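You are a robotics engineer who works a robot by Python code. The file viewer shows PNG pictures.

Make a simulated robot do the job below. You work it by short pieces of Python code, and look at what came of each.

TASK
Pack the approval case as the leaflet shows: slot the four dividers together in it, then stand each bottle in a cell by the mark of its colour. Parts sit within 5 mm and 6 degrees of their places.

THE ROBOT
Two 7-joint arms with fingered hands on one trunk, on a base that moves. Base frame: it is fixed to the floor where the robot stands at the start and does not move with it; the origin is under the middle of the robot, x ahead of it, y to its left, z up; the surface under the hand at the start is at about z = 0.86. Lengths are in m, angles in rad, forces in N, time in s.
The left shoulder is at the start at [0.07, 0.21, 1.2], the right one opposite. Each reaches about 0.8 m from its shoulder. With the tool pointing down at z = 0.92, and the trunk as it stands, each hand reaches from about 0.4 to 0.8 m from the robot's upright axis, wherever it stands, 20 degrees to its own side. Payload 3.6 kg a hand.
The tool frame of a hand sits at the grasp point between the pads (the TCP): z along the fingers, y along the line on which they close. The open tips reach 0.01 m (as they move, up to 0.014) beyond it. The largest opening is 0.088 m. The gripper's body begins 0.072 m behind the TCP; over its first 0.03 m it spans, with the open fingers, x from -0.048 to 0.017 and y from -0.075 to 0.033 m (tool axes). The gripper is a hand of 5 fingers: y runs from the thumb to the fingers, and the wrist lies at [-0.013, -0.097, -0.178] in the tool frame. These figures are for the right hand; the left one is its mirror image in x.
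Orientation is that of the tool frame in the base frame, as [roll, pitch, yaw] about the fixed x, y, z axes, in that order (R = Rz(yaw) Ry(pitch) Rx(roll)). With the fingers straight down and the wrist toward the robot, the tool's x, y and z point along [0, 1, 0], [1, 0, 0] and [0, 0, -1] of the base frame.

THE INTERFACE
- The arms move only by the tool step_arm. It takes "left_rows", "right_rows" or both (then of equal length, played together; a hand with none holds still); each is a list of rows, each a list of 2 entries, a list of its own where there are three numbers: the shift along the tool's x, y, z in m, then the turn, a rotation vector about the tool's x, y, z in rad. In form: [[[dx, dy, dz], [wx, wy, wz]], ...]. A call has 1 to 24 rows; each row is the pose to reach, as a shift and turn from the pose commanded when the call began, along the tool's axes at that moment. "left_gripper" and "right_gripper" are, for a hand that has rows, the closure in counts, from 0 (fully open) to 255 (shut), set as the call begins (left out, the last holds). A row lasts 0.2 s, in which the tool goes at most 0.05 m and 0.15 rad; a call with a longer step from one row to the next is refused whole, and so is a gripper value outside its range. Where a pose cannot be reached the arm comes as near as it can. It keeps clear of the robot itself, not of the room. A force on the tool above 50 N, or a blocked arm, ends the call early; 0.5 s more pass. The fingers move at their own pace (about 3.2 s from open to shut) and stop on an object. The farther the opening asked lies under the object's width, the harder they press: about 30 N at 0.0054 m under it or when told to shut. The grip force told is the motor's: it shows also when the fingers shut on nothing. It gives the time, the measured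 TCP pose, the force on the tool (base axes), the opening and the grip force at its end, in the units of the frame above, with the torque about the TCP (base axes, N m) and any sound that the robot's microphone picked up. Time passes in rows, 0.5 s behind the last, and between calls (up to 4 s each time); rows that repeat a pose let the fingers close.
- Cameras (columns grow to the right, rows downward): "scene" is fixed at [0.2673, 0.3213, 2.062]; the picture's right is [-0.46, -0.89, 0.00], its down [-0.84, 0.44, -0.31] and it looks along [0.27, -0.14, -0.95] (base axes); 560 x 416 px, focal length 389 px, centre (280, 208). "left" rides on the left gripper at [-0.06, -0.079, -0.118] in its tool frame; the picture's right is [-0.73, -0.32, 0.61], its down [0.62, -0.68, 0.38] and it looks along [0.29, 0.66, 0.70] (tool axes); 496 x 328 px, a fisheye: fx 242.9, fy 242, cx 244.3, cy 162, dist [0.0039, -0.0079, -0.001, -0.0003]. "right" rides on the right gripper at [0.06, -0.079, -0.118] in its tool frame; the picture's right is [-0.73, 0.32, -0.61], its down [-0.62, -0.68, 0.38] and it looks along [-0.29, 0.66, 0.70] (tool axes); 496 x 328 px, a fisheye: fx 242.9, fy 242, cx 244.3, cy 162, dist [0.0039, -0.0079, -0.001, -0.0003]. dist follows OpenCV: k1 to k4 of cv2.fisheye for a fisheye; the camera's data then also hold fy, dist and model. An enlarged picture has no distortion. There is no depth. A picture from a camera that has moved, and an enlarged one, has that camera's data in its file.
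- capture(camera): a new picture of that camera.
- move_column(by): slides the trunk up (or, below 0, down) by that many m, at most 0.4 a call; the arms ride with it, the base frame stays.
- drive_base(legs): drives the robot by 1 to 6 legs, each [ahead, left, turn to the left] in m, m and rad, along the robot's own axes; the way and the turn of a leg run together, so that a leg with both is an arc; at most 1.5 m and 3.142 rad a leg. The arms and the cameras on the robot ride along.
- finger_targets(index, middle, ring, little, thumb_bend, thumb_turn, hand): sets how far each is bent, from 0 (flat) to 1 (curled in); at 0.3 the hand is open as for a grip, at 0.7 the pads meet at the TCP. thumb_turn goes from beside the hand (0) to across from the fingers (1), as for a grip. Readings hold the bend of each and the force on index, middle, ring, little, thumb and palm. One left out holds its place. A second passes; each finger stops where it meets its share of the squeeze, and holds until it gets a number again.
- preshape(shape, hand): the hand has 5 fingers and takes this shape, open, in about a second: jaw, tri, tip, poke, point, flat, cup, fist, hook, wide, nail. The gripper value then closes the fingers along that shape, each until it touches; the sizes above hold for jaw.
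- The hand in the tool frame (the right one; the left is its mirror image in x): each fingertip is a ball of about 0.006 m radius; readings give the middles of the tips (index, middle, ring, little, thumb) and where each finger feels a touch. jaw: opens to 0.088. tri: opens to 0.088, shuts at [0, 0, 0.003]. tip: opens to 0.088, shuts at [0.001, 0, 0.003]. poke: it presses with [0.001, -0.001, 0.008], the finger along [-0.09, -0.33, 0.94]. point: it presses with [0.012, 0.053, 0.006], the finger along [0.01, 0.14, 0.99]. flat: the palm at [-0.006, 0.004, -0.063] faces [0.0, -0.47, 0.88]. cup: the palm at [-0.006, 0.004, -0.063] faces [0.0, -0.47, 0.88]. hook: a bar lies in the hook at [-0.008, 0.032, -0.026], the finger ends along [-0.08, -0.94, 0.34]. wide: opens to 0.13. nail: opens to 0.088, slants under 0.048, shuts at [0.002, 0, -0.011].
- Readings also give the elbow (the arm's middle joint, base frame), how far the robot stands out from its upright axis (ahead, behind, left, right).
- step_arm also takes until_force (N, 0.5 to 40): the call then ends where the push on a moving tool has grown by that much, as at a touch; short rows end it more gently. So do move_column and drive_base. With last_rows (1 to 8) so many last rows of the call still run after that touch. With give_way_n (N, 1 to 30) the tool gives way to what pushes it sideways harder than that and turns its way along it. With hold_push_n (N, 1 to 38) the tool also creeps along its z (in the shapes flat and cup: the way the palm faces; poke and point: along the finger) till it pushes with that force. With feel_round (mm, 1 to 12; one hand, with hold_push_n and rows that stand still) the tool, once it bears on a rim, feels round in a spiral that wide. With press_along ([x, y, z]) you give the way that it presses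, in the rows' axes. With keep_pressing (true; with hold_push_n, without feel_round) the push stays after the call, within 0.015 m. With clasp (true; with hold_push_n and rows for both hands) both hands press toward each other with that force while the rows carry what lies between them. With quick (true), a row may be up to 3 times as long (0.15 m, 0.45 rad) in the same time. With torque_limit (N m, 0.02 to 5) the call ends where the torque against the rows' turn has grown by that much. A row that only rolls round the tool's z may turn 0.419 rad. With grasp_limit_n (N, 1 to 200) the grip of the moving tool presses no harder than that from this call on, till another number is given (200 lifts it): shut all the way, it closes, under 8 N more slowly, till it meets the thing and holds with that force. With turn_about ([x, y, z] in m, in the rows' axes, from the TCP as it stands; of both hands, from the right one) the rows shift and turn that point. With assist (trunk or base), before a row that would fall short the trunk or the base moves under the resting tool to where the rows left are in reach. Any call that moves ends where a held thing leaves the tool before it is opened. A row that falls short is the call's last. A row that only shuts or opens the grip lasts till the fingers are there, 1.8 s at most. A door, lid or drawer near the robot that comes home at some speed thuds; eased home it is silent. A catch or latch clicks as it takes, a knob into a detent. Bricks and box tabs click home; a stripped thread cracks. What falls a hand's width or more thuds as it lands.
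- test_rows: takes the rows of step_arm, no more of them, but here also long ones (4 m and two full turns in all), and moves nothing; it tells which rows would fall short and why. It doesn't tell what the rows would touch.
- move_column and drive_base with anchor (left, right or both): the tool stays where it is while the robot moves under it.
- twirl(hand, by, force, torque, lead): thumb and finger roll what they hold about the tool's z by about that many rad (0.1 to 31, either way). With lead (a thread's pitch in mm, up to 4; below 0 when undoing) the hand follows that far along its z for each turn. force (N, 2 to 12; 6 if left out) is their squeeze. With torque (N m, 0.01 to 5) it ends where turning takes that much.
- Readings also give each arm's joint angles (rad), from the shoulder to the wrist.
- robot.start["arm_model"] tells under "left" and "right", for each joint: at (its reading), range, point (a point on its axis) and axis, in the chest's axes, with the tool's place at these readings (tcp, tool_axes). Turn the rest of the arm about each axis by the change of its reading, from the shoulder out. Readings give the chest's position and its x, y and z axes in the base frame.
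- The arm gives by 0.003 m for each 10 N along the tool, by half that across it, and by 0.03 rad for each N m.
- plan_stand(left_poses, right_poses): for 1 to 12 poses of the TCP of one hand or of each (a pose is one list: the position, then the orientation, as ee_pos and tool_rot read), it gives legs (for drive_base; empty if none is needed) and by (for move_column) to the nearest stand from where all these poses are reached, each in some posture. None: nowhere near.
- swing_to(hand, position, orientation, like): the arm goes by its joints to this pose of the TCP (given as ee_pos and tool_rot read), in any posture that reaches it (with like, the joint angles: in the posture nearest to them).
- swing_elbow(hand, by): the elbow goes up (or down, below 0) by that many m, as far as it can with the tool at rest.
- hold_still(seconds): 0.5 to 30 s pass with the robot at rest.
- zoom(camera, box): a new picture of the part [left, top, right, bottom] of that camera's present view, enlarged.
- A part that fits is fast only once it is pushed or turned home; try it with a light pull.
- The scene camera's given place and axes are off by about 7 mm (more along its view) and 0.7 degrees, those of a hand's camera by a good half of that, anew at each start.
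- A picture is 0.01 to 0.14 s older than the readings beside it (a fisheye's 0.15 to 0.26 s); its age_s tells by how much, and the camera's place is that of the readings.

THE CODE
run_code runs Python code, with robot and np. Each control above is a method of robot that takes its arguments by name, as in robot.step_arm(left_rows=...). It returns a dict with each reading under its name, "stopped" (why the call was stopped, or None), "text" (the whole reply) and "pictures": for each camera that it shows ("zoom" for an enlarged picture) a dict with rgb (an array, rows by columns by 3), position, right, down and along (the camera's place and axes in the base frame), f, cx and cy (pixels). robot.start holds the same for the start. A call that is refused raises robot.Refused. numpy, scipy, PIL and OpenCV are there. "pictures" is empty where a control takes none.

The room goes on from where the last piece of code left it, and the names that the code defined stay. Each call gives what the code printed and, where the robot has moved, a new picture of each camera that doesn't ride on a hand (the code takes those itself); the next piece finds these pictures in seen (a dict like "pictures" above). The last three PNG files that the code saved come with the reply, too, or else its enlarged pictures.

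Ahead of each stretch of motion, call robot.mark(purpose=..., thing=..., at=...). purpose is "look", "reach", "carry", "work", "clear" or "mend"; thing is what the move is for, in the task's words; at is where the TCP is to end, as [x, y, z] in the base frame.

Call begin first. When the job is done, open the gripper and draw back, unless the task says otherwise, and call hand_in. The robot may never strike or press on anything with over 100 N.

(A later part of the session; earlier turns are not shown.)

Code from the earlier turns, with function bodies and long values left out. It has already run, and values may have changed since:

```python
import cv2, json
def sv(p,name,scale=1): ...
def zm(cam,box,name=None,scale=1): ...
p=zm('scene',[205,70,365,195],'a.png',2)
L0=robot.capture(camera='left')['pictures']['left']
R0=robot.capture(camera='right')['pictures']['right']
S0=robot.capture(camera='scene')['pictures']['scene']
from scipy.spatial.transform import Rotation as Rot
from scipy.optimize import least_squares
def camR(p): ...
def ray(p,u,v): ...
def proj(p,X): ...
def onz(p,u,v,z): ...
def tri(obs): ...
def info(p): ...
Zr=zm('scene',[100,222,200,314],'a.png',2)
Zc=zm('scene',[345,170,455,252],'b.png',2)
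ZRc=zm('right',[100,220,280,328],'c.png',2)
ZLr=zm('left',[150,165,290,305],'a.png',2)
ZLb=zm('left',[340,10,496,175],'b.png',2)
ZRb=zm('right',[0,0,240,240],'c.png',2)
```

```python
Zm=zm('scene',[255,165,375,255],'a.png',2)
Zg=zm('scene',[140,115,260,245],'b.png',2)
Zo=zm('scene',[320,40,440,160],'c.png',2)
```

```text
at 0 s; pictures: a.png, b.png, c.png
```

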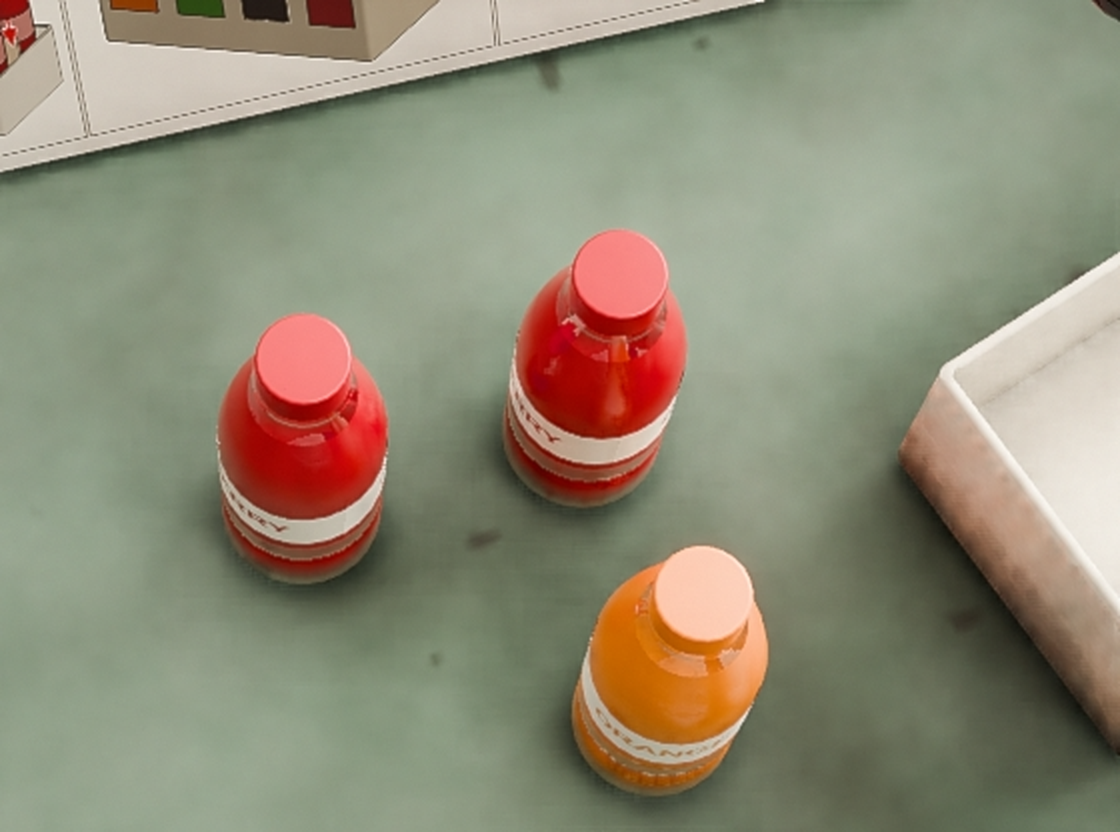

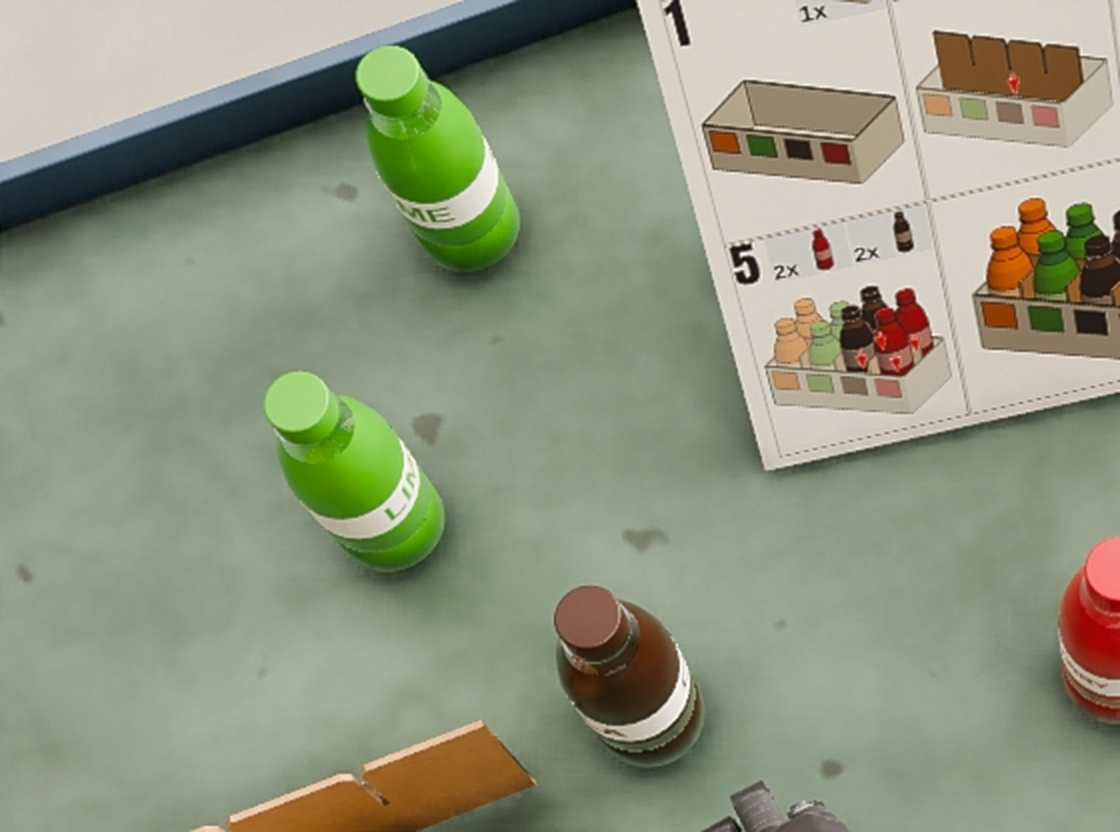

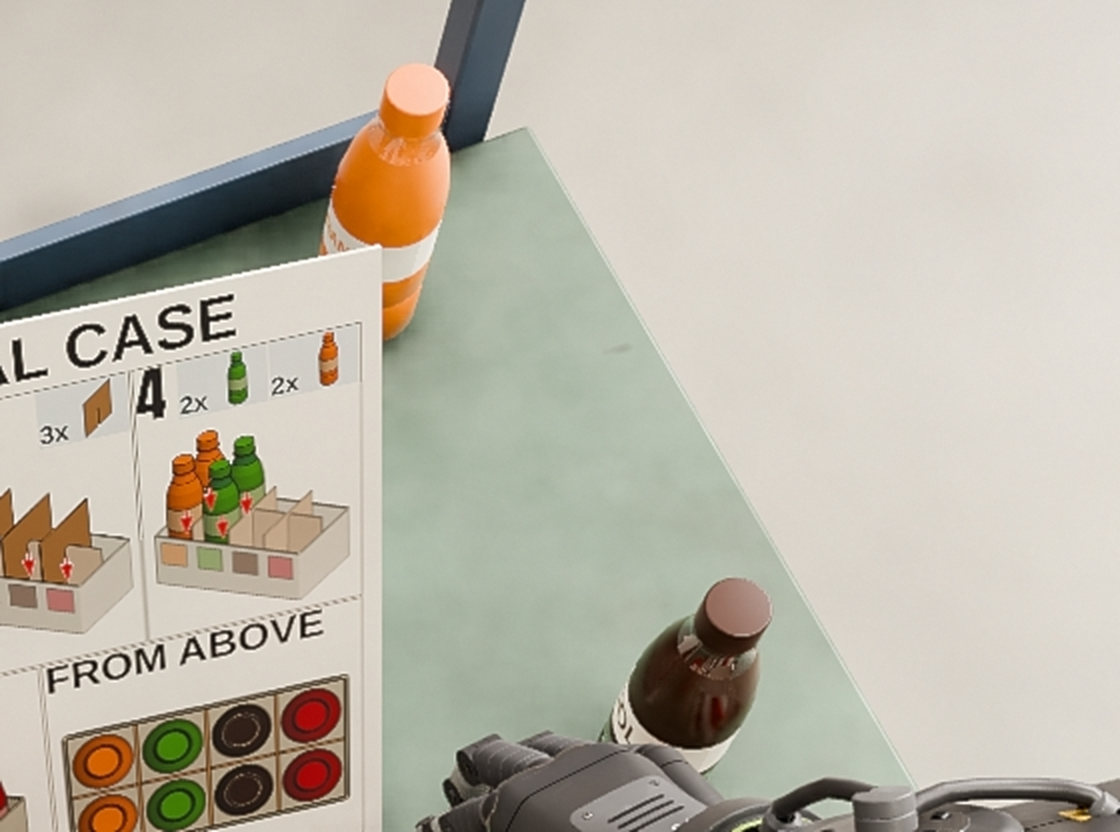

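```python
Zleaf=p
for q in (S0,Zr,Zc,Zm,Zg,Zo,Zleaf): q['cam']='scene'
for q in (L0,ZLr,ZLb): q['cam']='left'
for q in (R0,ZRc,ZRb): q['cam']='right'
def zm(cam,box,name=None,scale=2):
    r=robot.zoom(camera=cam,box=[int(round(b)) for b in box]); p=r['pictures']['zoom']; p['cam']=cam
    if name: sv(p,name,scale)
    return p
def cap(cam,name=None,scale=2):
    p=robot.capture(camera=cam)['pictures'][cam]; p['cam']=cam
    if name: sv(p,name,scale)
    return p
OBS={
'red1':[(Zm,303,359),(ZLb,310,755),(ZRb,509,682)],
'red2':[(Zm,620,275),(ZLb,521,620),(ZRb,601,781)],
'or1':[(Zm,704,594),(ZLb,727,736),(ZRb,457,862)],
'cola1':[(Zg,588,616),(ZRb,335,423)],
'gr1':[(Zg,297,402),(ZRb,431,345)],
'gr2':[(Zg,388,74),(ZRb,611,431)],
'lfBL':[(Zg,765,470),(ZLb,138,860),(ZRb,535,625)],
'lfBR':[(Zleaf,1020,607),(ZLb,621,568),(ZRb,738,863),(ZRc,684,97)],
'lfTR':[(Zo,380,245),(ZLb,524,12)],
'lfTL':[(Zleaf,60,237),(ZRb,694,438)],
'cA':[(Zc,117,352),(ZLb,833,617),(ZRc,403,238)],
'cB':[(Zc,388,715),(ZRc,153,697)],
'cC':[(Zc,1067,256),(ZRc,849,878)],
'LTR':[(Zr,902,53),(ZLr,524,60),(ZRb,254,406)],
'LBR':[(Zr,977,141),(ZLr,735,166),(ZRb,298,529)],
's3TL':[(Zr,472,734),(ZLr,159,842)],
's3TR':[(Zr,860,579),(ZLr,466,668)],
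's2TL':[(Zr,421,554),(ZLr,153,631)],
's1TL':[(Zr,385,428),(ZLr,150,498)],
'rkL':[(Zr,621,802),(ZLr,429,890)],
'rkR':[(Zr,912,686),(ZLr,667,773)],
'T_rk':[(Zr,932,693),(ZLr,724,772)],
'T_1':[(Zm,484,540),(ZLb,445,875),(ZRb,515,822)],
'T_2':[(Zg,831,768),(ZLb,184,978),(ZRb,377,660)],
'T_3':[(Zg,645,539),(ZRb,479,584)],
'T_4':[(Zg,428,427),(ZRb,496,516)],
'T_5':[(Zc,143,628),(ZRc,207,407),(ZLb,873,813)],
'T_6':[(Zc,967,412),(ZRc,686,857)],
}
CAL={c:np.zeros(6) for c in ('scene','left','right')}
def cor(p,cal=None):
    c=(cal or CAL)[p['cam']]; R=camR(p); U,_,Vt=np.linalg.svd(R); R=U@Vt
    R2=R@Rot.from_rotvec(c[3:]).as_matrix(); q=dict(p)
    q['position']=np.array(p['position'])+R@c[:3]; q['right'],q['down'],q['along']=R2.T; return q
FIX={}
def bundle(verbose=True):
    global ZT,PT
    names=list(OBS); X0=[tri([(cor(q),u/2,v/2) for q,u,v in OBS[n]])[0] if len(OBS[n])>1 else FIX[n][0] for n in names]
    def res(x,det=False):
        cal={c:x[6*i:6*i+6] for i,c in enumerate(('scene','left','right'))}; zt=x[18]; P=x[19:].reshape(-1,3); r=[];d={}
        cache={}
        for n,X in zip(names,P):
            d[n]=[]
            for q,u,v in OBS[n]:
                if id(q) not in cache: cache[id(q)]=cor(q,cal)
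                qq=cache[id(q)]
                o,dd=ray(qq,u/2,v/2); e=(X-o); e=e/np.linalg.norm(e)-dd
                s=0.0007 if q['cam']=='scene' else 0.002
                r+=list(e/s); d[n].append(round(float(np.linalg.norm(e)*np.linalg.norm(X-o)*1000),1))
            if n.startswith('T_'): r.append((X[2]-zt)/0.0005)
            if n in FIX: r+=list((X-FIX[n][0])/FIX[n][1])
        r+=list(cal['scene']/np.array([.005,.005,.008,.008,.008,.008]))
        for c in('left','right'): r+=list(cal[c]/np.array([.003,.003,.004,.005,.005,.005]))
        r.append((zt-ZT0[0])/ZT0[1])
        return d if det else np.array(r)
    x0=np.r_[CAL['scene'],CAL['left'],CAL['right'],0.86,np.ravel(X0)]
    s=least_squares(res,x0,loss='soft_l1',f_scale=2,x_scale=0.01)
    for i,c in enumerate(('scene','left','right')): CAL[c]=s.x[6*i:6*i+6]
    ZT=s.x[18]; PT=dict(zip(names,s.x[19:].reshape(-1,3))); d=res(s.x,True)
    print(CAL,'ZT',ZT,'cost',s.cost)
    if verbose:
        for n in names: print(n,PT[n],d[n])
ZT0=(0.86,0.005)
bundle()
```

```text
{'scene': array([-0.002 ,  0.0054, -0.0021,  0.0087, -0.0156,  0.0011]), 'left': array([-0.0022, -0.0031, -0.006 ,  0.0029,  0.0035,  0.0005]), 'right': array([-0.0019,  0.0014,  0.007 , -0.0084, -0.006 , -0.008 ])} ZT 0.8591884376403862 cost 20.53661525756999
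red1 [0.5783 0.1581 1.0245] [0.4, 0.3, 0.2]
red2 [0.5571 0.0596 1.0253] [0.5, 0.2, 0.4]
or1 [0.4576 0.0863 1.0241] [0.2, 0.4, 0.5]
cola1 [0.6669 0.3755 1.0229] [0.2, 0.4]
gr1 [0.8221 0.4519 1.0227] [0.1, 0.1]
gr2 [0.9593 0.3511 1.0232] [0.0, 0.0]
lfBL [0.7602 0.2689 0.8626] [0.7, 0.8, 0.6]
lfBR [ 0.6571 -0.1371  0.8662] [0.3, 0.3, 0.3, 0.1]
lfTR [ 0.8033 -0.1736  1.1257] [0.1, 0.3]
lfTL [0.9074 0.2324 1.1202] [1.0, 2.2]
cA [ 0.5022 -0.037   0.9493] [0.6, 0.3, 0.4]
cB [ 0.3717 -0.05    0.9488] [0.0, 0.0]
cC [ 0.3983 -0.3027  0.9511] [0.2, 0.3]
LTR [0.6604 0.4408 0.9784] [0.3, 0.8, 2.5]
LBR [0.6597 0.441  0.8676] [0.8, 0.5, 1.4]
s3TL [0.5238 0.6402 0.9759] [0.1, 0.1]
s3TR [0.5126 0.5174 0.9766] [0.1, 0.1]
s2TL [0.5817 0.6351 0.9759] [0.2, 0.3]
s1TL [0.6238 0.6315 0.9756] [0.0, 0.1]
rkL [0.5025 0.6303 0.887 ] [0.1, 0.2]
rkR [0.4932 0.5313 0.8875] [0.1, 0.1]
T_rk [0.4934 0.5312 0.8592] [0.0, 0.0]
T_1 [0.5411 0.1069 0.8592] [0.5, 0.4, 1.0]
T_2 [0.6017 0.3077 0.8592] [0.3, 0.7, 0.5]
T_3 [0.7556 0.3405 0.8592] [0.3, 0.8]
T_4 [0.8651 0.4159 0.8592] [0.2, 0.7]
T_5 [ 0.4396 -0.0269  0.8591] [0.2, 0.5, 1.0]
T_6 [ 0.3803 -0.296   0.8592] [0.2, 0.3]
at 0 s; pictures: none, as the robot has not moved
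```

```python
def Z(p,u,v,z): return onz(cor(p),u/2,v/2,z)
zt=0.9765
for n,a,b in [('L',(146,345),(902,53)),('s1',(385,428),(764,281)),('s2',(421,554),(803,405)),('s3',(472,734),(860,579))]:
    A=Z(Zr,*a,zt);B=Z(Zr,*b,zt);d=A-B;print(n,A,B,(A+B)/2,np.linalg.norm(d),np.degrees(np.arctan2(d[1],d[0])))
for a in [(343,270),(534,196),(724,123)]: print('slot',Z(Zr,*a,zt))
for a in [(290,407),(977,141),(850,337),(893,471),(939,609)]: print('bot',Z(Zr,*a,0.866))
for a in [(403,238),(153,697),(849,878),(917,483),(408,248),(166,688),(841,868),(910,490)]: print('case',Z(ZRc,*a,0.9495))
for a in [(797,482),(722,800),(385,290),(190,650)]: print('casefloor',Z(ZRc,*a,0.863))
print('or2',Z(Zo,417,90,1.024),'cola2',Z(Zo,738,608,1.024))
for n,(u,v) in dict(a=(268,925),b=(1172,547),c=(940,147),d=(150,428)).items(): print(n,onz(cor(S0),u/2.5,v/2.5,0.859))
a=zm('scene',[245,95,325,150],'a.png'); b=zm('scene',[285,85,360,170],'b.png'); Zs=zm('scene',[135,225,195,270],'c.png')
```

```text
L [0.6828 0.6891 0.9765] [0.6608 0.4408 0.9765] [0.6718 0.565  0.9765] 0.24930431796678892 84.94102263399691
s1 [0.6236 0.6312 0.9765] [0.6122 0.5085 0.9765] [0.6179 0.5699 0.9765] 0.12324381668514871 84.73494629483456
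s2 [0.5818 0.6349 0.9765] [0.5703 0.5125 0.9765] [0.576  0.5737 0.9765] 0.1228785737414434 84.62254933901966
s3 [0.5238 0.6401 0.9765] [0.5126 0.5174 0.9765] [0.5182 0.5787 0.9765] 0.12314312877552042 84.79632982968668
slot [0.6769 0.6257 0.9765]
slot [0.6714 0.5633 0.9765]
slot [0.6657 0.5005 0.9765]
bot [0.6821 0.689  0.866 ]
bot [0.6596 0.4416 0.866 ]
bot [0.6159 0.5081 0.866 ]
bot [0.5664 0.5128 0.866 ]
bot [0.5165 0.5171 0.866 ]
case [ 0.5019 -0.0366  0.9495]
case [ 0.3717 -0.0499  0.9495]
case [ 0.3985 -0.3043  0.9495]
case [ 0.5279 -0.2904  0.9495]
case [ 0.5    -0.0401  0.9495]
case [ 0.3743 -0.0516  0.9495]
case [ 0.4    -0.2995  0.9495]
case [ 0.5237 -0.2875  0.9495]
casefloor [ 0.5237 -0.2886  0.863 ]
casefloor [ 0.4016 -0.3024  0.863 ]
casefloor [ 0.5025 -0.0584  0.863 ]
casefloor [ 0.3773 -0.0708  0.863 ]
or2 [ 0.928  -0.2867  1.024 ] cola2 [ 0.6288 -0.2691  1.024 ]
a [0.4191 0.8261 0.859 ]
b [ 0.315  -0.3612  0.859 ]
c [ 0.9822 -0.4249  0.859 ]
d [1.0891 0.7624 0.859 ]
at 0 s; pictures: a.png, b.png, c.png
```

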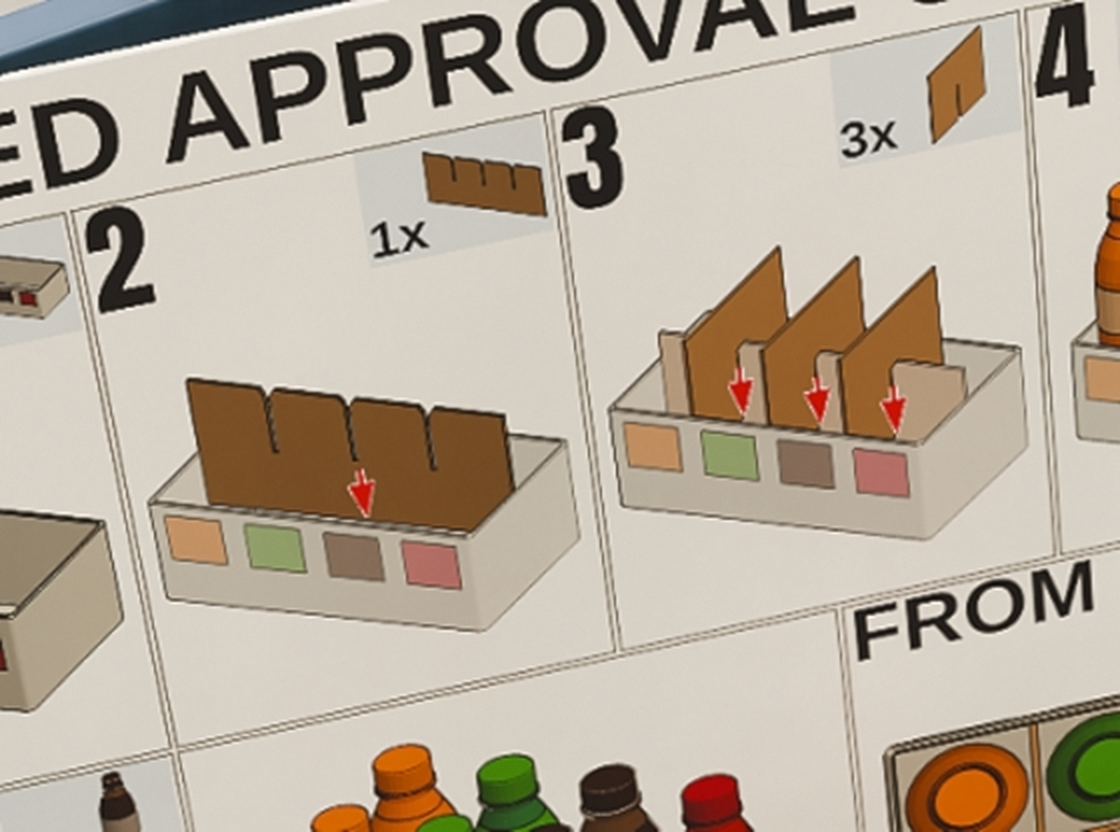

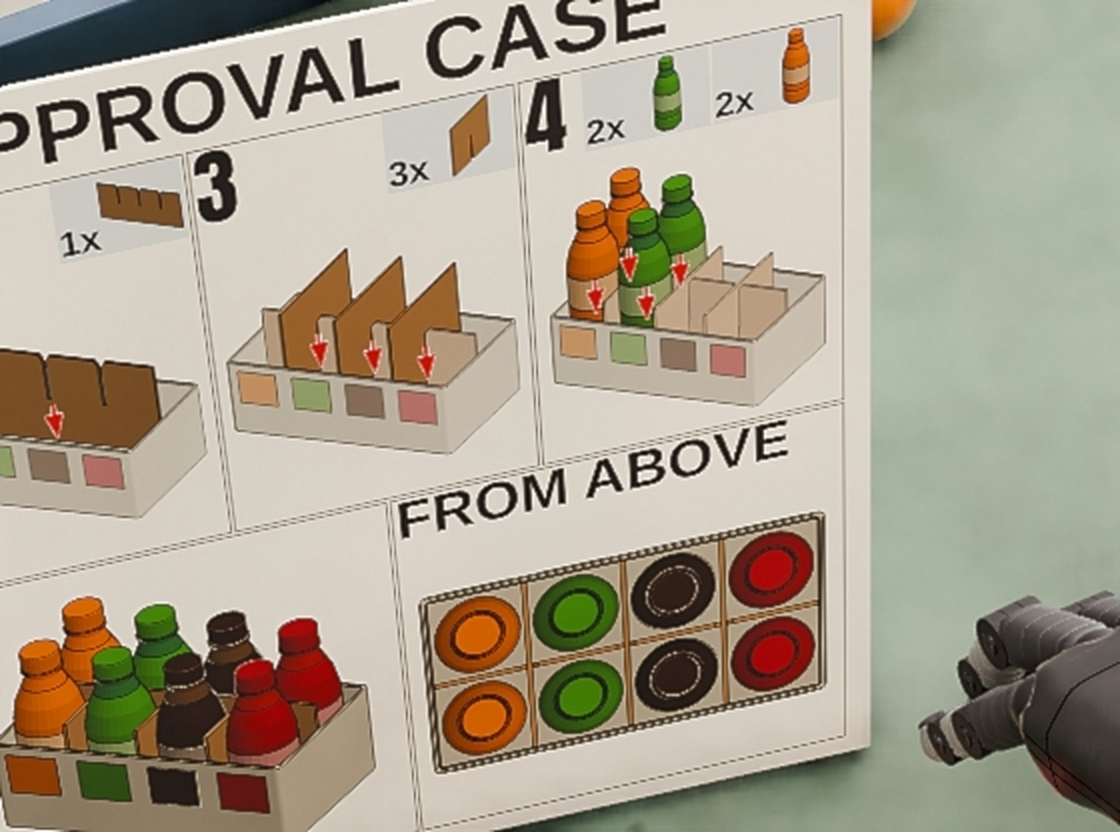

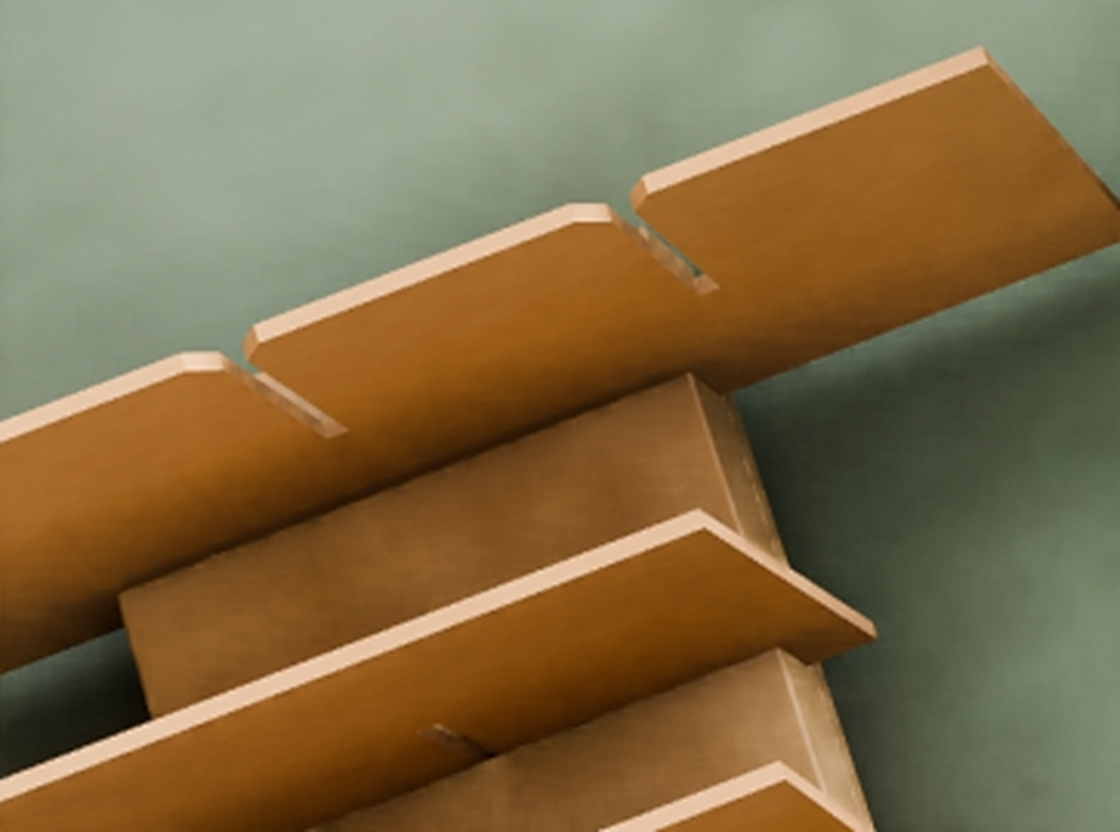

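```python
AM=robot.start['arm_model']
def fk(h,q,full=False):
    m=AM[h]; R=np.eye(3); t=np.zeros(3); P=[];A=[]
    for i in range(7):
        a=np.array(m['axis'][i]); a=a/np.linalg.norm(a); pt=np.array(m['point'][i]); th=q[i]-m['at'][i]
        K=np.array([[0,-a[2],a[1]],[a[2],0,-a[0]],[-a[1],a[0],0]]); Ri=np.eye(3)+np.sin(th)*K+(1-np.cos(th))*K@K
        P.append(R@pt+t);A.append(R@a)
        t=R@(pt-Ri@pt)+t; R=R@Ri
    p=R@np.array(m['tcp'])+t; Rt=R@np.array(m['tool_axes']).T
    return (p,Rt,np.array(P),np.array(A)) if full else (p,Rt)
for h in('left','right'):
    P=np.array(AM[h]['point']); print(np.linalg.norm(P[3]-P[1]),np.linalg.norm(P[5]-P[3]),fk(h,robot.start[h+'_joint angles']))
Zb=zm('scene',[290,230,460,400],'a.png'); Zb2=zm('scene',[100,310,220,400],'b.png'); Zb3=zm('right',[0,200,130,328],'c.png')
for z in (0,0.15,0.3):
    print(z,[onz(cor(S0),u/2.5,v/2.5,z)[:2] for u,v in [(800,830),(870,775),(960,742),(1040,810),(965,665),(480,865)]])
```

```text
0.30818572322546023 0.2926259899598803 (array([ 0.4558,  0.3306, -0.0636]), array([[ 0.0011,  1.    ,  0.0054],
       [ 1.    , -0.0011,  0.0012],
       [ 0.0012,  0.0054, -1.    ]]))
0.30814266176561794 0.2926228118243689 (array([ 0.4784, -0.0294,  0.0179]), array([[ 0.0021,  1.    ,  0.0033],
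       [ 1.    , -0.0021,  0.0021],
       [ 0.0021,  0.0033, -1.    ]]))
0 [array([0.207 , 0.1627]), array([ 0.2354, -0.0171]), array([ 0.2076, -0.2157]), array([ 0.019 , -0.2874]), array([ 0.3389, -0.3102]), array([0.4415, 0.7654])]
0.15 [array([0.2111, 0.1745]), array([0.2374, 0.0079]), array([ 0.2116, -0.1764]), array([ 0.0367, -0.2428]), array([ 0.3334, -0.2639]), array([0.4286, 0.7334])]
0.3 [array([0.2151, 0.1864]), array([0.2395, 0.0328]), array([ 0.2157, -0.137 ]), array([ 0.0545, -0.1982]), array([ 0.3278, -0.2177]), array([0.4156, 0.7014])]
at 0 s; pictures: a.png, b.png, c.png
```

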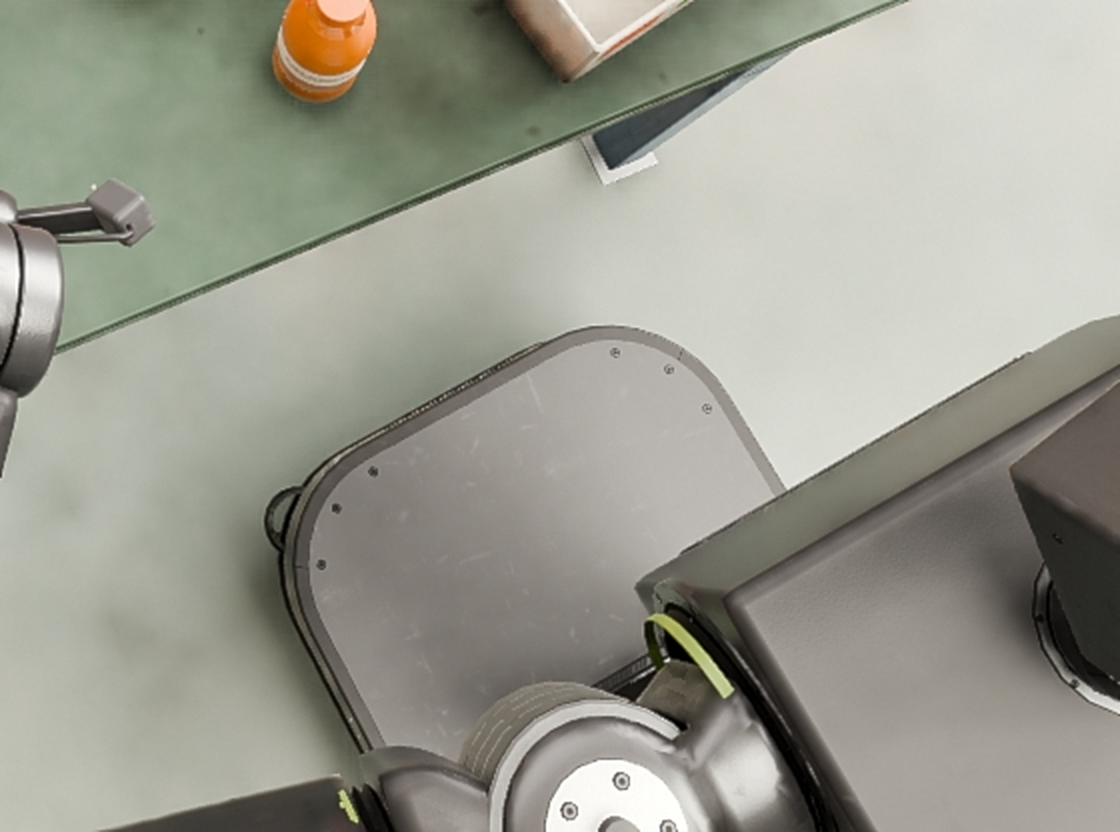

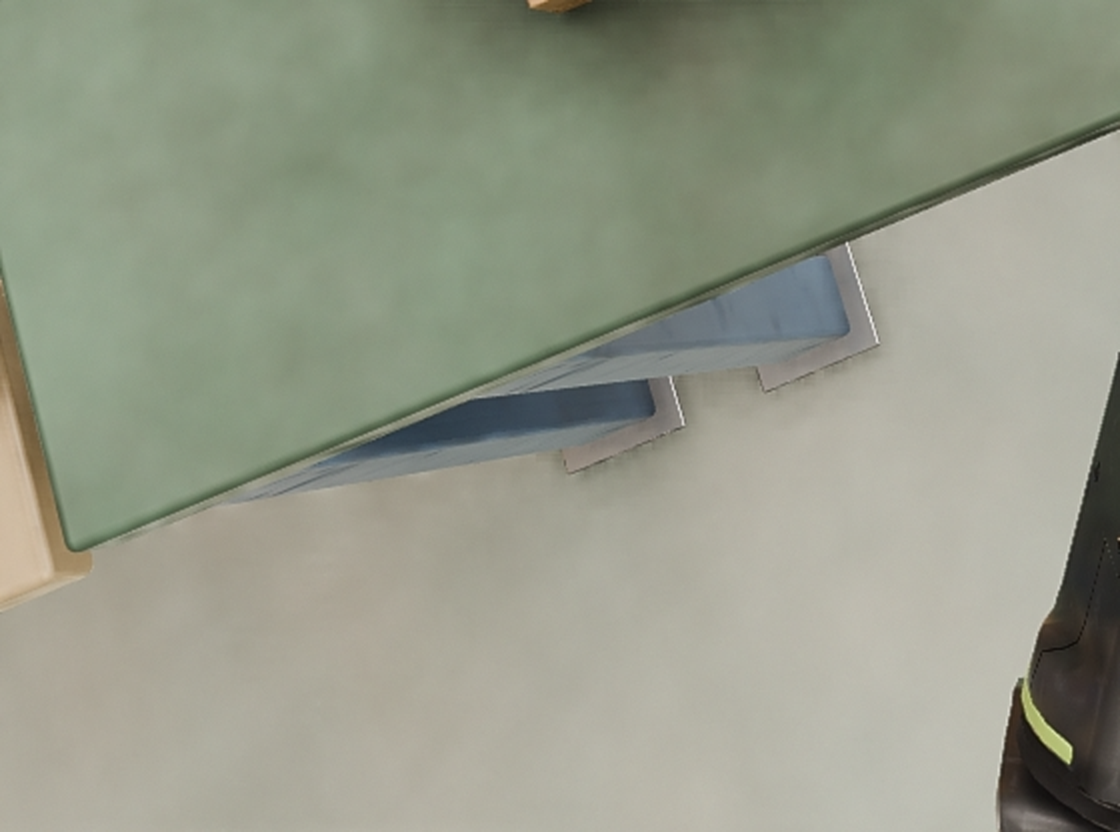

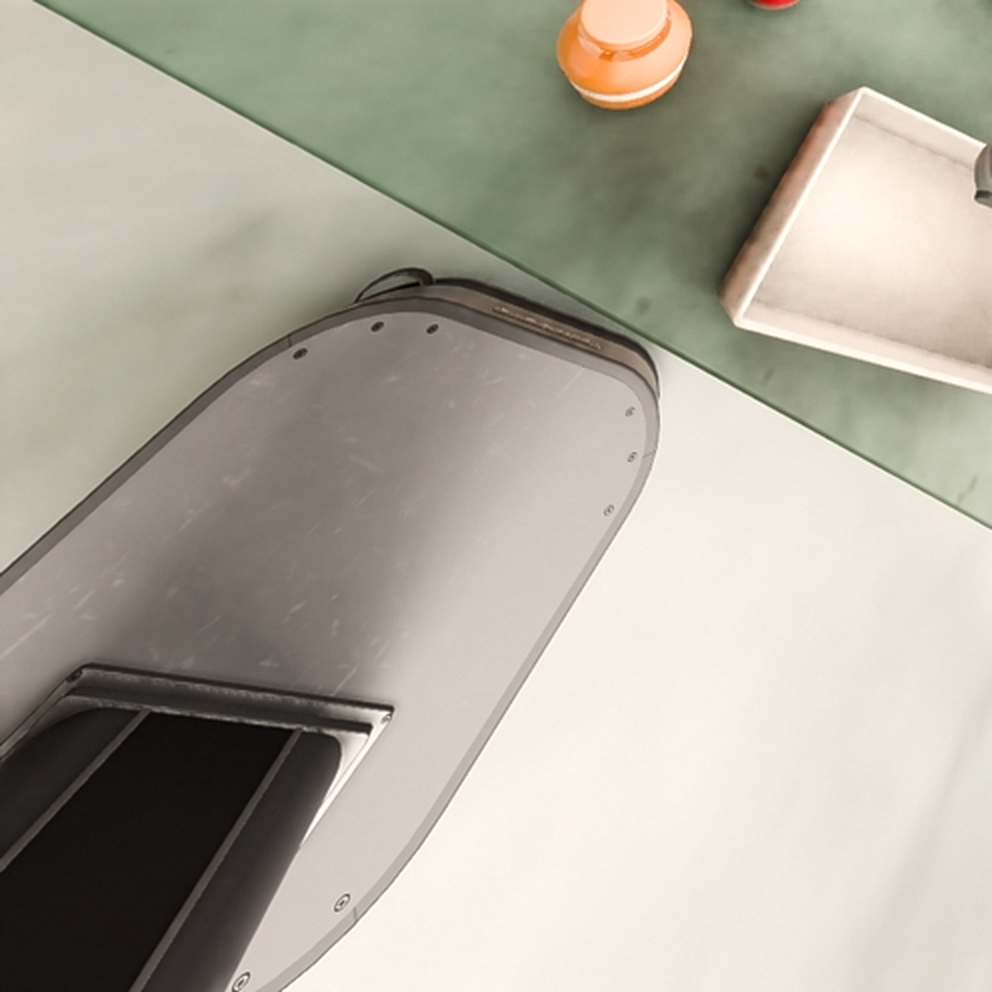

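```python
def TR(yaw,lean=0,roll=0):
    # yaw: heading of tool y (thumb->fingers), deg; lean>0: fingers tip toward +y(tool); roll: about tool y
    a=np.radians(yaw); y=np.array([np.cos(a),np.sin(a),0]); z=np.array([0,0,-1.]); x=np.cross(y,z)
    return np.c_[x,y,z]@Rot.from_rotvec([0,np.radians(roll),0]).as_matrix()@Rot.from_rotvec([-np.radians(lean),0,0]).as_matrix()
RNG=np.array(AM['left']['range'])
def ik(h,p,R,stand,q0=None,it=80,mar=0.05):
    bx,by,bh,bz=stand; Rb=Rot.from_euler('z',bh).as_matrix()
    pc=Rb.T@(np.array(p)-[bx,by,bz]); Rc=Rb.T@R
    q=np.array(q0 if q0 is not None else [1.2,0.9,-1.0,1.6,1.2,-1.0,0.7],float); mid=RNG.mean(1); hw=(RNG[:,1]-RNG[:,0])/2
    for k in range(it):
        pp,RR,P,A=fk(h,q,True); J=np.r_[np.cross(A,pp-P).T,0.3*A.T]
        e=np.r_[pc-pp,0.3*Rot.from_matrix(Rc@RR.T).as_rotvec()]
        free=np.ones(7)
        for _ in range(2):
            Jf=J*free; Ji=Jf.T@np.linalg.inv(Jf@Jf.T+2e-4*np.eye(6))
            g=-0.15*((q-mid)/hw)**5*free*(k<it-10)
            dq=Ji@e+(np.eye(7)-Ji@Jf)@g
            free=free*~(((q<=RNG[:,0]+mar+1e-6)&(dq<0))|((q>=RNG[:,1]-mar-1e-6)&(dq>0)))
        q=np.clip(q+dq*min(1,0.4/np.abs(dq).max()),RNG[:,0]+mar,RNG[:,1]-mar)
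    return q,np.linalg.norm(e),Rb@P[3]+[bx,by,bz]
CC=np.array([0.45,-0.170]); CY=5.95
poses={'Lpick':('left',[0.672,0.565,0.965],TR(-5)),'Lpick2':('left',[0.669,0.533,0.965],TR(-5)),'Llift':('left',[0.669,0.533,1.1],TR(-5)),
'mid':('left',[0.5,0.15,1.15],TR(0)),'Lover':('left',[0.447,-0.139,1.08],TR(6)),'Lin':('left',[0.447,-0.139,0.96],TR(6)),
's3':('left',[0.518,0.579,0.965],TR(-5)),'smid':('left',[0.48,0.15,1.15],TR(-50)),'s over1':('left',[0.443,-0.108,1.1],TR(-84)),'s in1':('left',[0.443,-0.108,0.97],TR(-84)),'s over3':('left',[0.456,-0.233,1.1],TR(-84)),'s in3':('left',[0.456,-0.233,0.97],TR(-84)),
'Rhold':('right',[0.46,-0.27,0.965],TR(6))}
for st in [(0,0,0,1.2),(0,0,0,1.35),(0.08,0.05,0,1.3),(0.08,0.05,0,1.38),(0.12,0.05,0,1.38),(0.1,0.0,0,1.35)]:
    print(st)
    for n,(h,p_,R_) in poses.items():
        q,e,el=ik(h,p_,R_,st); print('  ',n,np.round(q,2),round(e*1000,1),np.round(el,2))
```

```text
(0, 0, 0, 1.2)
   Lpick [ 1.27  0.81 -0.91  0.48  1.42 -1.03 -0.6 ] 41.6 [0.32 0.38 1.18]
   Lpick2 [ 1.31  0.76 -0.94  0.41  1.42 -1.01 -0.6 ] 36.1 [0.33 0.36 1.18]
   Llift [ 1.58  0.8  -1.06  0.48  1.38 -1.23 -0.48] 19.1 [0.33 0.37 1.25]
   mid [ 2.23  0.82 -1.93  2.04  1.42 -1.26  1.25] 0.0 [0.25 0.41 1.33]
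   Lover [ 2.22 -0.17 -1.97  1.65  1.56 -1.23  1.9 ] 0.0 [0.31 0.13 1.37]
   Lin [ 1.88 -0.21 -2.05  1.64  1.23 -1.27  2.07] 0.0 [0.35 0.12 1.28]
   s3 [ 0.92  1.36 -0.93  1.16  1.7  -0.91 -0.41] 0.0 [0.15 0.5  1.16]
   smid [ 1.9   1.01 -1.56  1.96  1.78 -1.13  0.12] 0.0 [0.25 0.45 1.26]
   s over1 [ 1.72  0.29 -1.51  1.67  1.78 -1.02 -0.09] 0.0 [0.37 0.27 1.25]
   s in1 [ 1.4   0.3  -1.53  1.69  1.46 -0.93 -0.09] 0.0 [0.36 0.27 1.15]
   s over3 [ 1.71 -0.13 -1.49  1.2   1.76 -1.04 -0.14] 0.0 [0.36 0.14 1.24]
   s in3 [ 1.4  -0.13 -1.52  1.22  1.48 -0.94 -0.16] 0.0 [0.36 0.14 1.15]
   Rhold [ 1.13  1.33 -1.29  2.24  0.89 -1.09  0.94] 0.0 [ 0.16 -0.5   1.16]
(0, 0, 0, 1.35)
   Lpick [ 0.97  0.76 -0.93  0.48  1.62 -0.78 -0.71] 86.6 [0.31 0.36 1.25]
   Lpick2 [ 0.99  0.74 -0.98  0.48  1.63 -0.74 -0.66] 62.3 [0.32 0.35 1.25]
   Llift [ 1.26  0.78 -0.94  0.47  1.43 -0.98 -0.58] 23.0 [0.33 0.37 1.32]
   mid [ 1.76  0.86 -1.88  2.13  0.94 -1.22  1.43] 0.0 [0.28 0.42 1.38]
   Lover [ 1.78 -0.21 -2.06  1.62  1.14 -1.29  2.09] 0.0 [0.36 0.12 1.4 ]
   Lin [ 1.31 -0.18 -2.01  1.41  0.72 -1.36  2.  ] 0.0 [0.35 0.13 1.26]
   s3 [ 0.59  1.09 -0.68  0.86  1.69 -0.74 -0.69] 0.0 [0.17 0.47 1.23]
   smid [ 1.35  1.04 -1.39  2.04  1.39 -0.98  0.14] 0.0 [0.24 0.46 1.32]
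   s over1 [ 1.34  0.29 -1.53  1.68  1.42 -0.93 -0.11] 0.0 [0.36 0.27 1.28]
   s in1 [ 0.99  0.24 -1.46  1.47  1.21 -0.87 -0.32] 0.0 [0.32 0.25 1.19]
   s over3 [ 1.34 -0.13 -1.51  1.2   1.44 -0.93 -0.17] 0.0 [0.36 0.14 1.29]
   s in3 [ 1.03 -0.21 -1.46  0.94  1.26 -0.83 -0.42] 0.0 [0.32 0.12 1.2 ]
   Rhold [ 0.64  1.16 -1.18  2.    0.48 -0.86  1.02] 0.0 [ 0.16 -0.48  1.24]
(0.08, 0.05, 0, 1.3)
   Lpick [ 0.89  1.01 -0.93  0.91  1.5  -0.79 -0.38] 0.0 [0.3  0.51 1.2 ]
   Lpick2 [ 0.88  1.06 -0.99  1.09  1.42 -0.75 -0.19] 0.0 [0.29 0.51 1.2 ]
   Llift [ 1.24  1.19 -1.17  1.25  1.47 -0.98 -0.07] 0.0 [0.28 0.53 1.27]
   mid [ 2.15  0.69 -2.06  2.39  1.13 -1.26  1.78] 0.0 [0.37 0.44 1.43]
   Lover [ 1.96 -0.35 -1.94  1.7   1.32 -1.36  2.21] 10.4 [0.41 0.13 1.4 ]
   Lin [ 1.56 -0.35 -2.09  1.58  0.98 -1.36  2.24] 20.4 [0.43 0.13 1.28]
   s3 [ 0.58  1.58 -1.1   1.56  1.75 -0.41 -0.24] 0.0 [0.17 0.57 1.29]
   smid [ 1.63  1.03 -1.53  2.36  1.35 -1.04  0.53] 0.0 [0.33 0.51 1.31]
   s over1 [ 1.53  0.17 -1.6   1.87  1.34 -0.92  0.3 ] 0.0 [0.45 0.28 1.29]
   s in1 [ 1.11  0.17 -1.59  1.74  1.02 -0.92  0.15] 0.0 [0.42 0.28 1.16]
   s over3 [ 1.5  -0.24 -1.57  1.35  1.4  -0.93  0.16] 0.0 [0.44 0.16 1.28]
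   s in3 [ 1.1  -0.26 -1.55  1.21  1.09 -0.9   0.01] 0.0 [0.4  0.15 1.17]
   Rhold [ 0.52  1.55 -1.14  2.3   0.47 -0.73  1.14] 0.0 [ 0.17 -0.47  1.28]
(0.08, 0.05, 0, 1.38)
   Lpick [ 0.82  0.8  -0.77  0.58  1.53 -0.72 -0.68] 0.0 [0.33 0.46 1.24]
   Lpick2 [ 0.77  0.89 -0.9   0.83  1.47 -0.64 -0.4 ] 0.0 [0.31 0.48 1.24]
   Llift [ 1.    1.13 -1.05  1.19  1.43 -0.84 -0.12] 0.0 [0.28 0.53 1.31]
   mid [ 1.86  0.68 -2.09  2.37  0.83 -1.31  1.87] 0.0 [0.39 0.43 1.44]
   Lover [ 1.7  -0.35 -2.04  1.65  1.1  -1.36  2.25] 18.8 [0.43 0.13 1.4 ]
   Lin [ 1.26 -0.35 -2.13  1.38  0.74 -1.36  2.18] 16.8 [0.41 0.13 1.28]
   s3 [ 0.34  1.39 -0.96  1.38  1.79 -0.32 -0.39] 0.0 [0.19 0.56 1.31]
   smid [ 1.28  1.03 -1.45  2.34  1.06 -1.    0.52] 0.0 [0.32 0.51 1.33]
   s over1 [ 1.28  0.17 -1.61  1.81  1.13 -0.92  0.23] 0.0 [0.44 0.28 1.29]
   s in1 [ 0.86  0.14 -1.52  1.57  0.9  -0.87 -0.05] 0.0 [0.38 0.27 1.18]
   s over3 [ 1.25 -0.25 -1.57  1.29  1.2  -0.92  0.1 ] 0.0 [0.42 0.15 1.29]
   s in3 [ 0.88 -0.31 -1.5   0.99  0.99 -0.81 -0.19] 0.0 [0.37 0.14 1.2 ]
   Rhold [ 0.36  1.38 -1.15  2.1   0.22 -0.66  1.24] 0.0 [ 0.19 -0.46  1.31]
(0.12, 0.05, 0, 1.38)
   Lpick [ 0.66  1.   -0.85  0.92  1.56 -0.63 -0.47] 0.0 [0.32 0.51 1.25]
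   Lpick2 [ 0.67  1.06 -0.97  1.09  1.45 -0.56 -0.23] 0.0 [0.31 0.51 1.26]
   Llift [ 0.89  1.28 -1.03  1.39  1.43 -0.79 -0.02] 0.0 [0.28 0.55 1.32]
   mid [ 1.92  0.63 -2.15  2.46  0.83 -1.33  2.  ] 10.7 [0.44 0.42 1.46]
   Lover [ 1.73 -0.35 -2.04  1.77  1.11 -1.36  2.35] 33.5 [0.46 0.13 1.41]
   Lin [ 1.28 -0.35 -2.17  1.5   0.76 -1.36  2.28] 32.5 [0.45 0.13 1.29]
   s3 [ 0.22  1.51 -0.98  1.5   1.97 -0.19 -0.5 ] 0.0 [0.21 0.56 1.34]
   smid [ 1.24  1.06 -1.45  2.46  1.01 -1.04  0.6 ] 6.0 [0.35 0.51 1.33]
   s over1 [ 1.29  0.16 -1.66  1.94  1.02 -0.94  0.4 ] 0.0 [0.48 0.28 1.29]
   s in1 [ 0.82  0.16 -1.56  1.69  0.78 -0.91  0.08] 0.0 [0.41 0.28 1.17]
   s over3 [ 1.25 -0.24 -1.61  1.43  1.1  -0.94  0.27] 0.0 [0.46 0.16 1.29]
   s in3 [ 0.83 -0.27 -1.53  1.16  0.84 -0.86 -0.03] 0.0 [0.4  0.15 1.19]
   Rhold [ 0.28  1.47 -1.19  2.2   0.03 -0.66  1.42] 0.0 [ 0.21 -0.46  1.33]
(0.1, 0.0, 0, 1.35)
   Lpick [ 0.86  0.86 -0.69  0.49  1.58 -0.82 -0.83] 0.0 [0.34 0.43 1.23]
   Lpick2 [ 0.76  0.97 -0.82  0.81  1.56 -0.73 -0.55] 0.0 [0.31 0.45 1.23]
   Llift [ 1.02  1.2  -1.01  1.12  1.55 -0.9  -0.29] 0.0 [0.29 0.49 1.3 ]
   mid [ 1.81  0.95 -1.92  2.46  0.9  -1.36  1.63] 11.2 [0.37 0.44 1.39]
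   Lover [ 1.93 -0.35 -2.07  1.87  1.23 -1.33  2.42] 0.0 [0.43 0.08 1.44]
   Lin [ 1.51 -0.35 -2.24  1.68  0.9  -1.36  2.42] 5.9 [0.45 0.08 1.32]
   s3 [ 0.21  1.48 -0.82  1.3   2.19 -0.4  -0.78] 0.0 [0.2  0.51 1.31]
   smid [ 1.24  1.24 -1.31  2.43  1.25 -1.01  0.36] 0.0 [0.29 0.49 1.32]
   s over1 [ 1.37  0.33 -1.62  2.05  1.16 -0.93  0.32] 0.0 [0.46 0.28 1.29]
   s in1 [ 0.91  0.32 -1.54  1.84  0.89 -0.91  0.06] 0.0 [0.41 0.28 1.17]
   s over3 [ 1.37 -0.07 -1.61  1.61  1.2  -0.93  0.28] 0.0 [0.46 0.16 1.29]
   s in3 [ 0.95 -0.09 -1.55  1.4   0.92 -0.89  0.04] 0.0 [0.41 0.15 1.17]
   Rhold [ 0.39  1.36 -1.17  2.3   0.19 -0.88  1.29] 0.0 [ 0.21 -0.51  1.27]
at 0 s; pictures: none, as the robot has not moved
```

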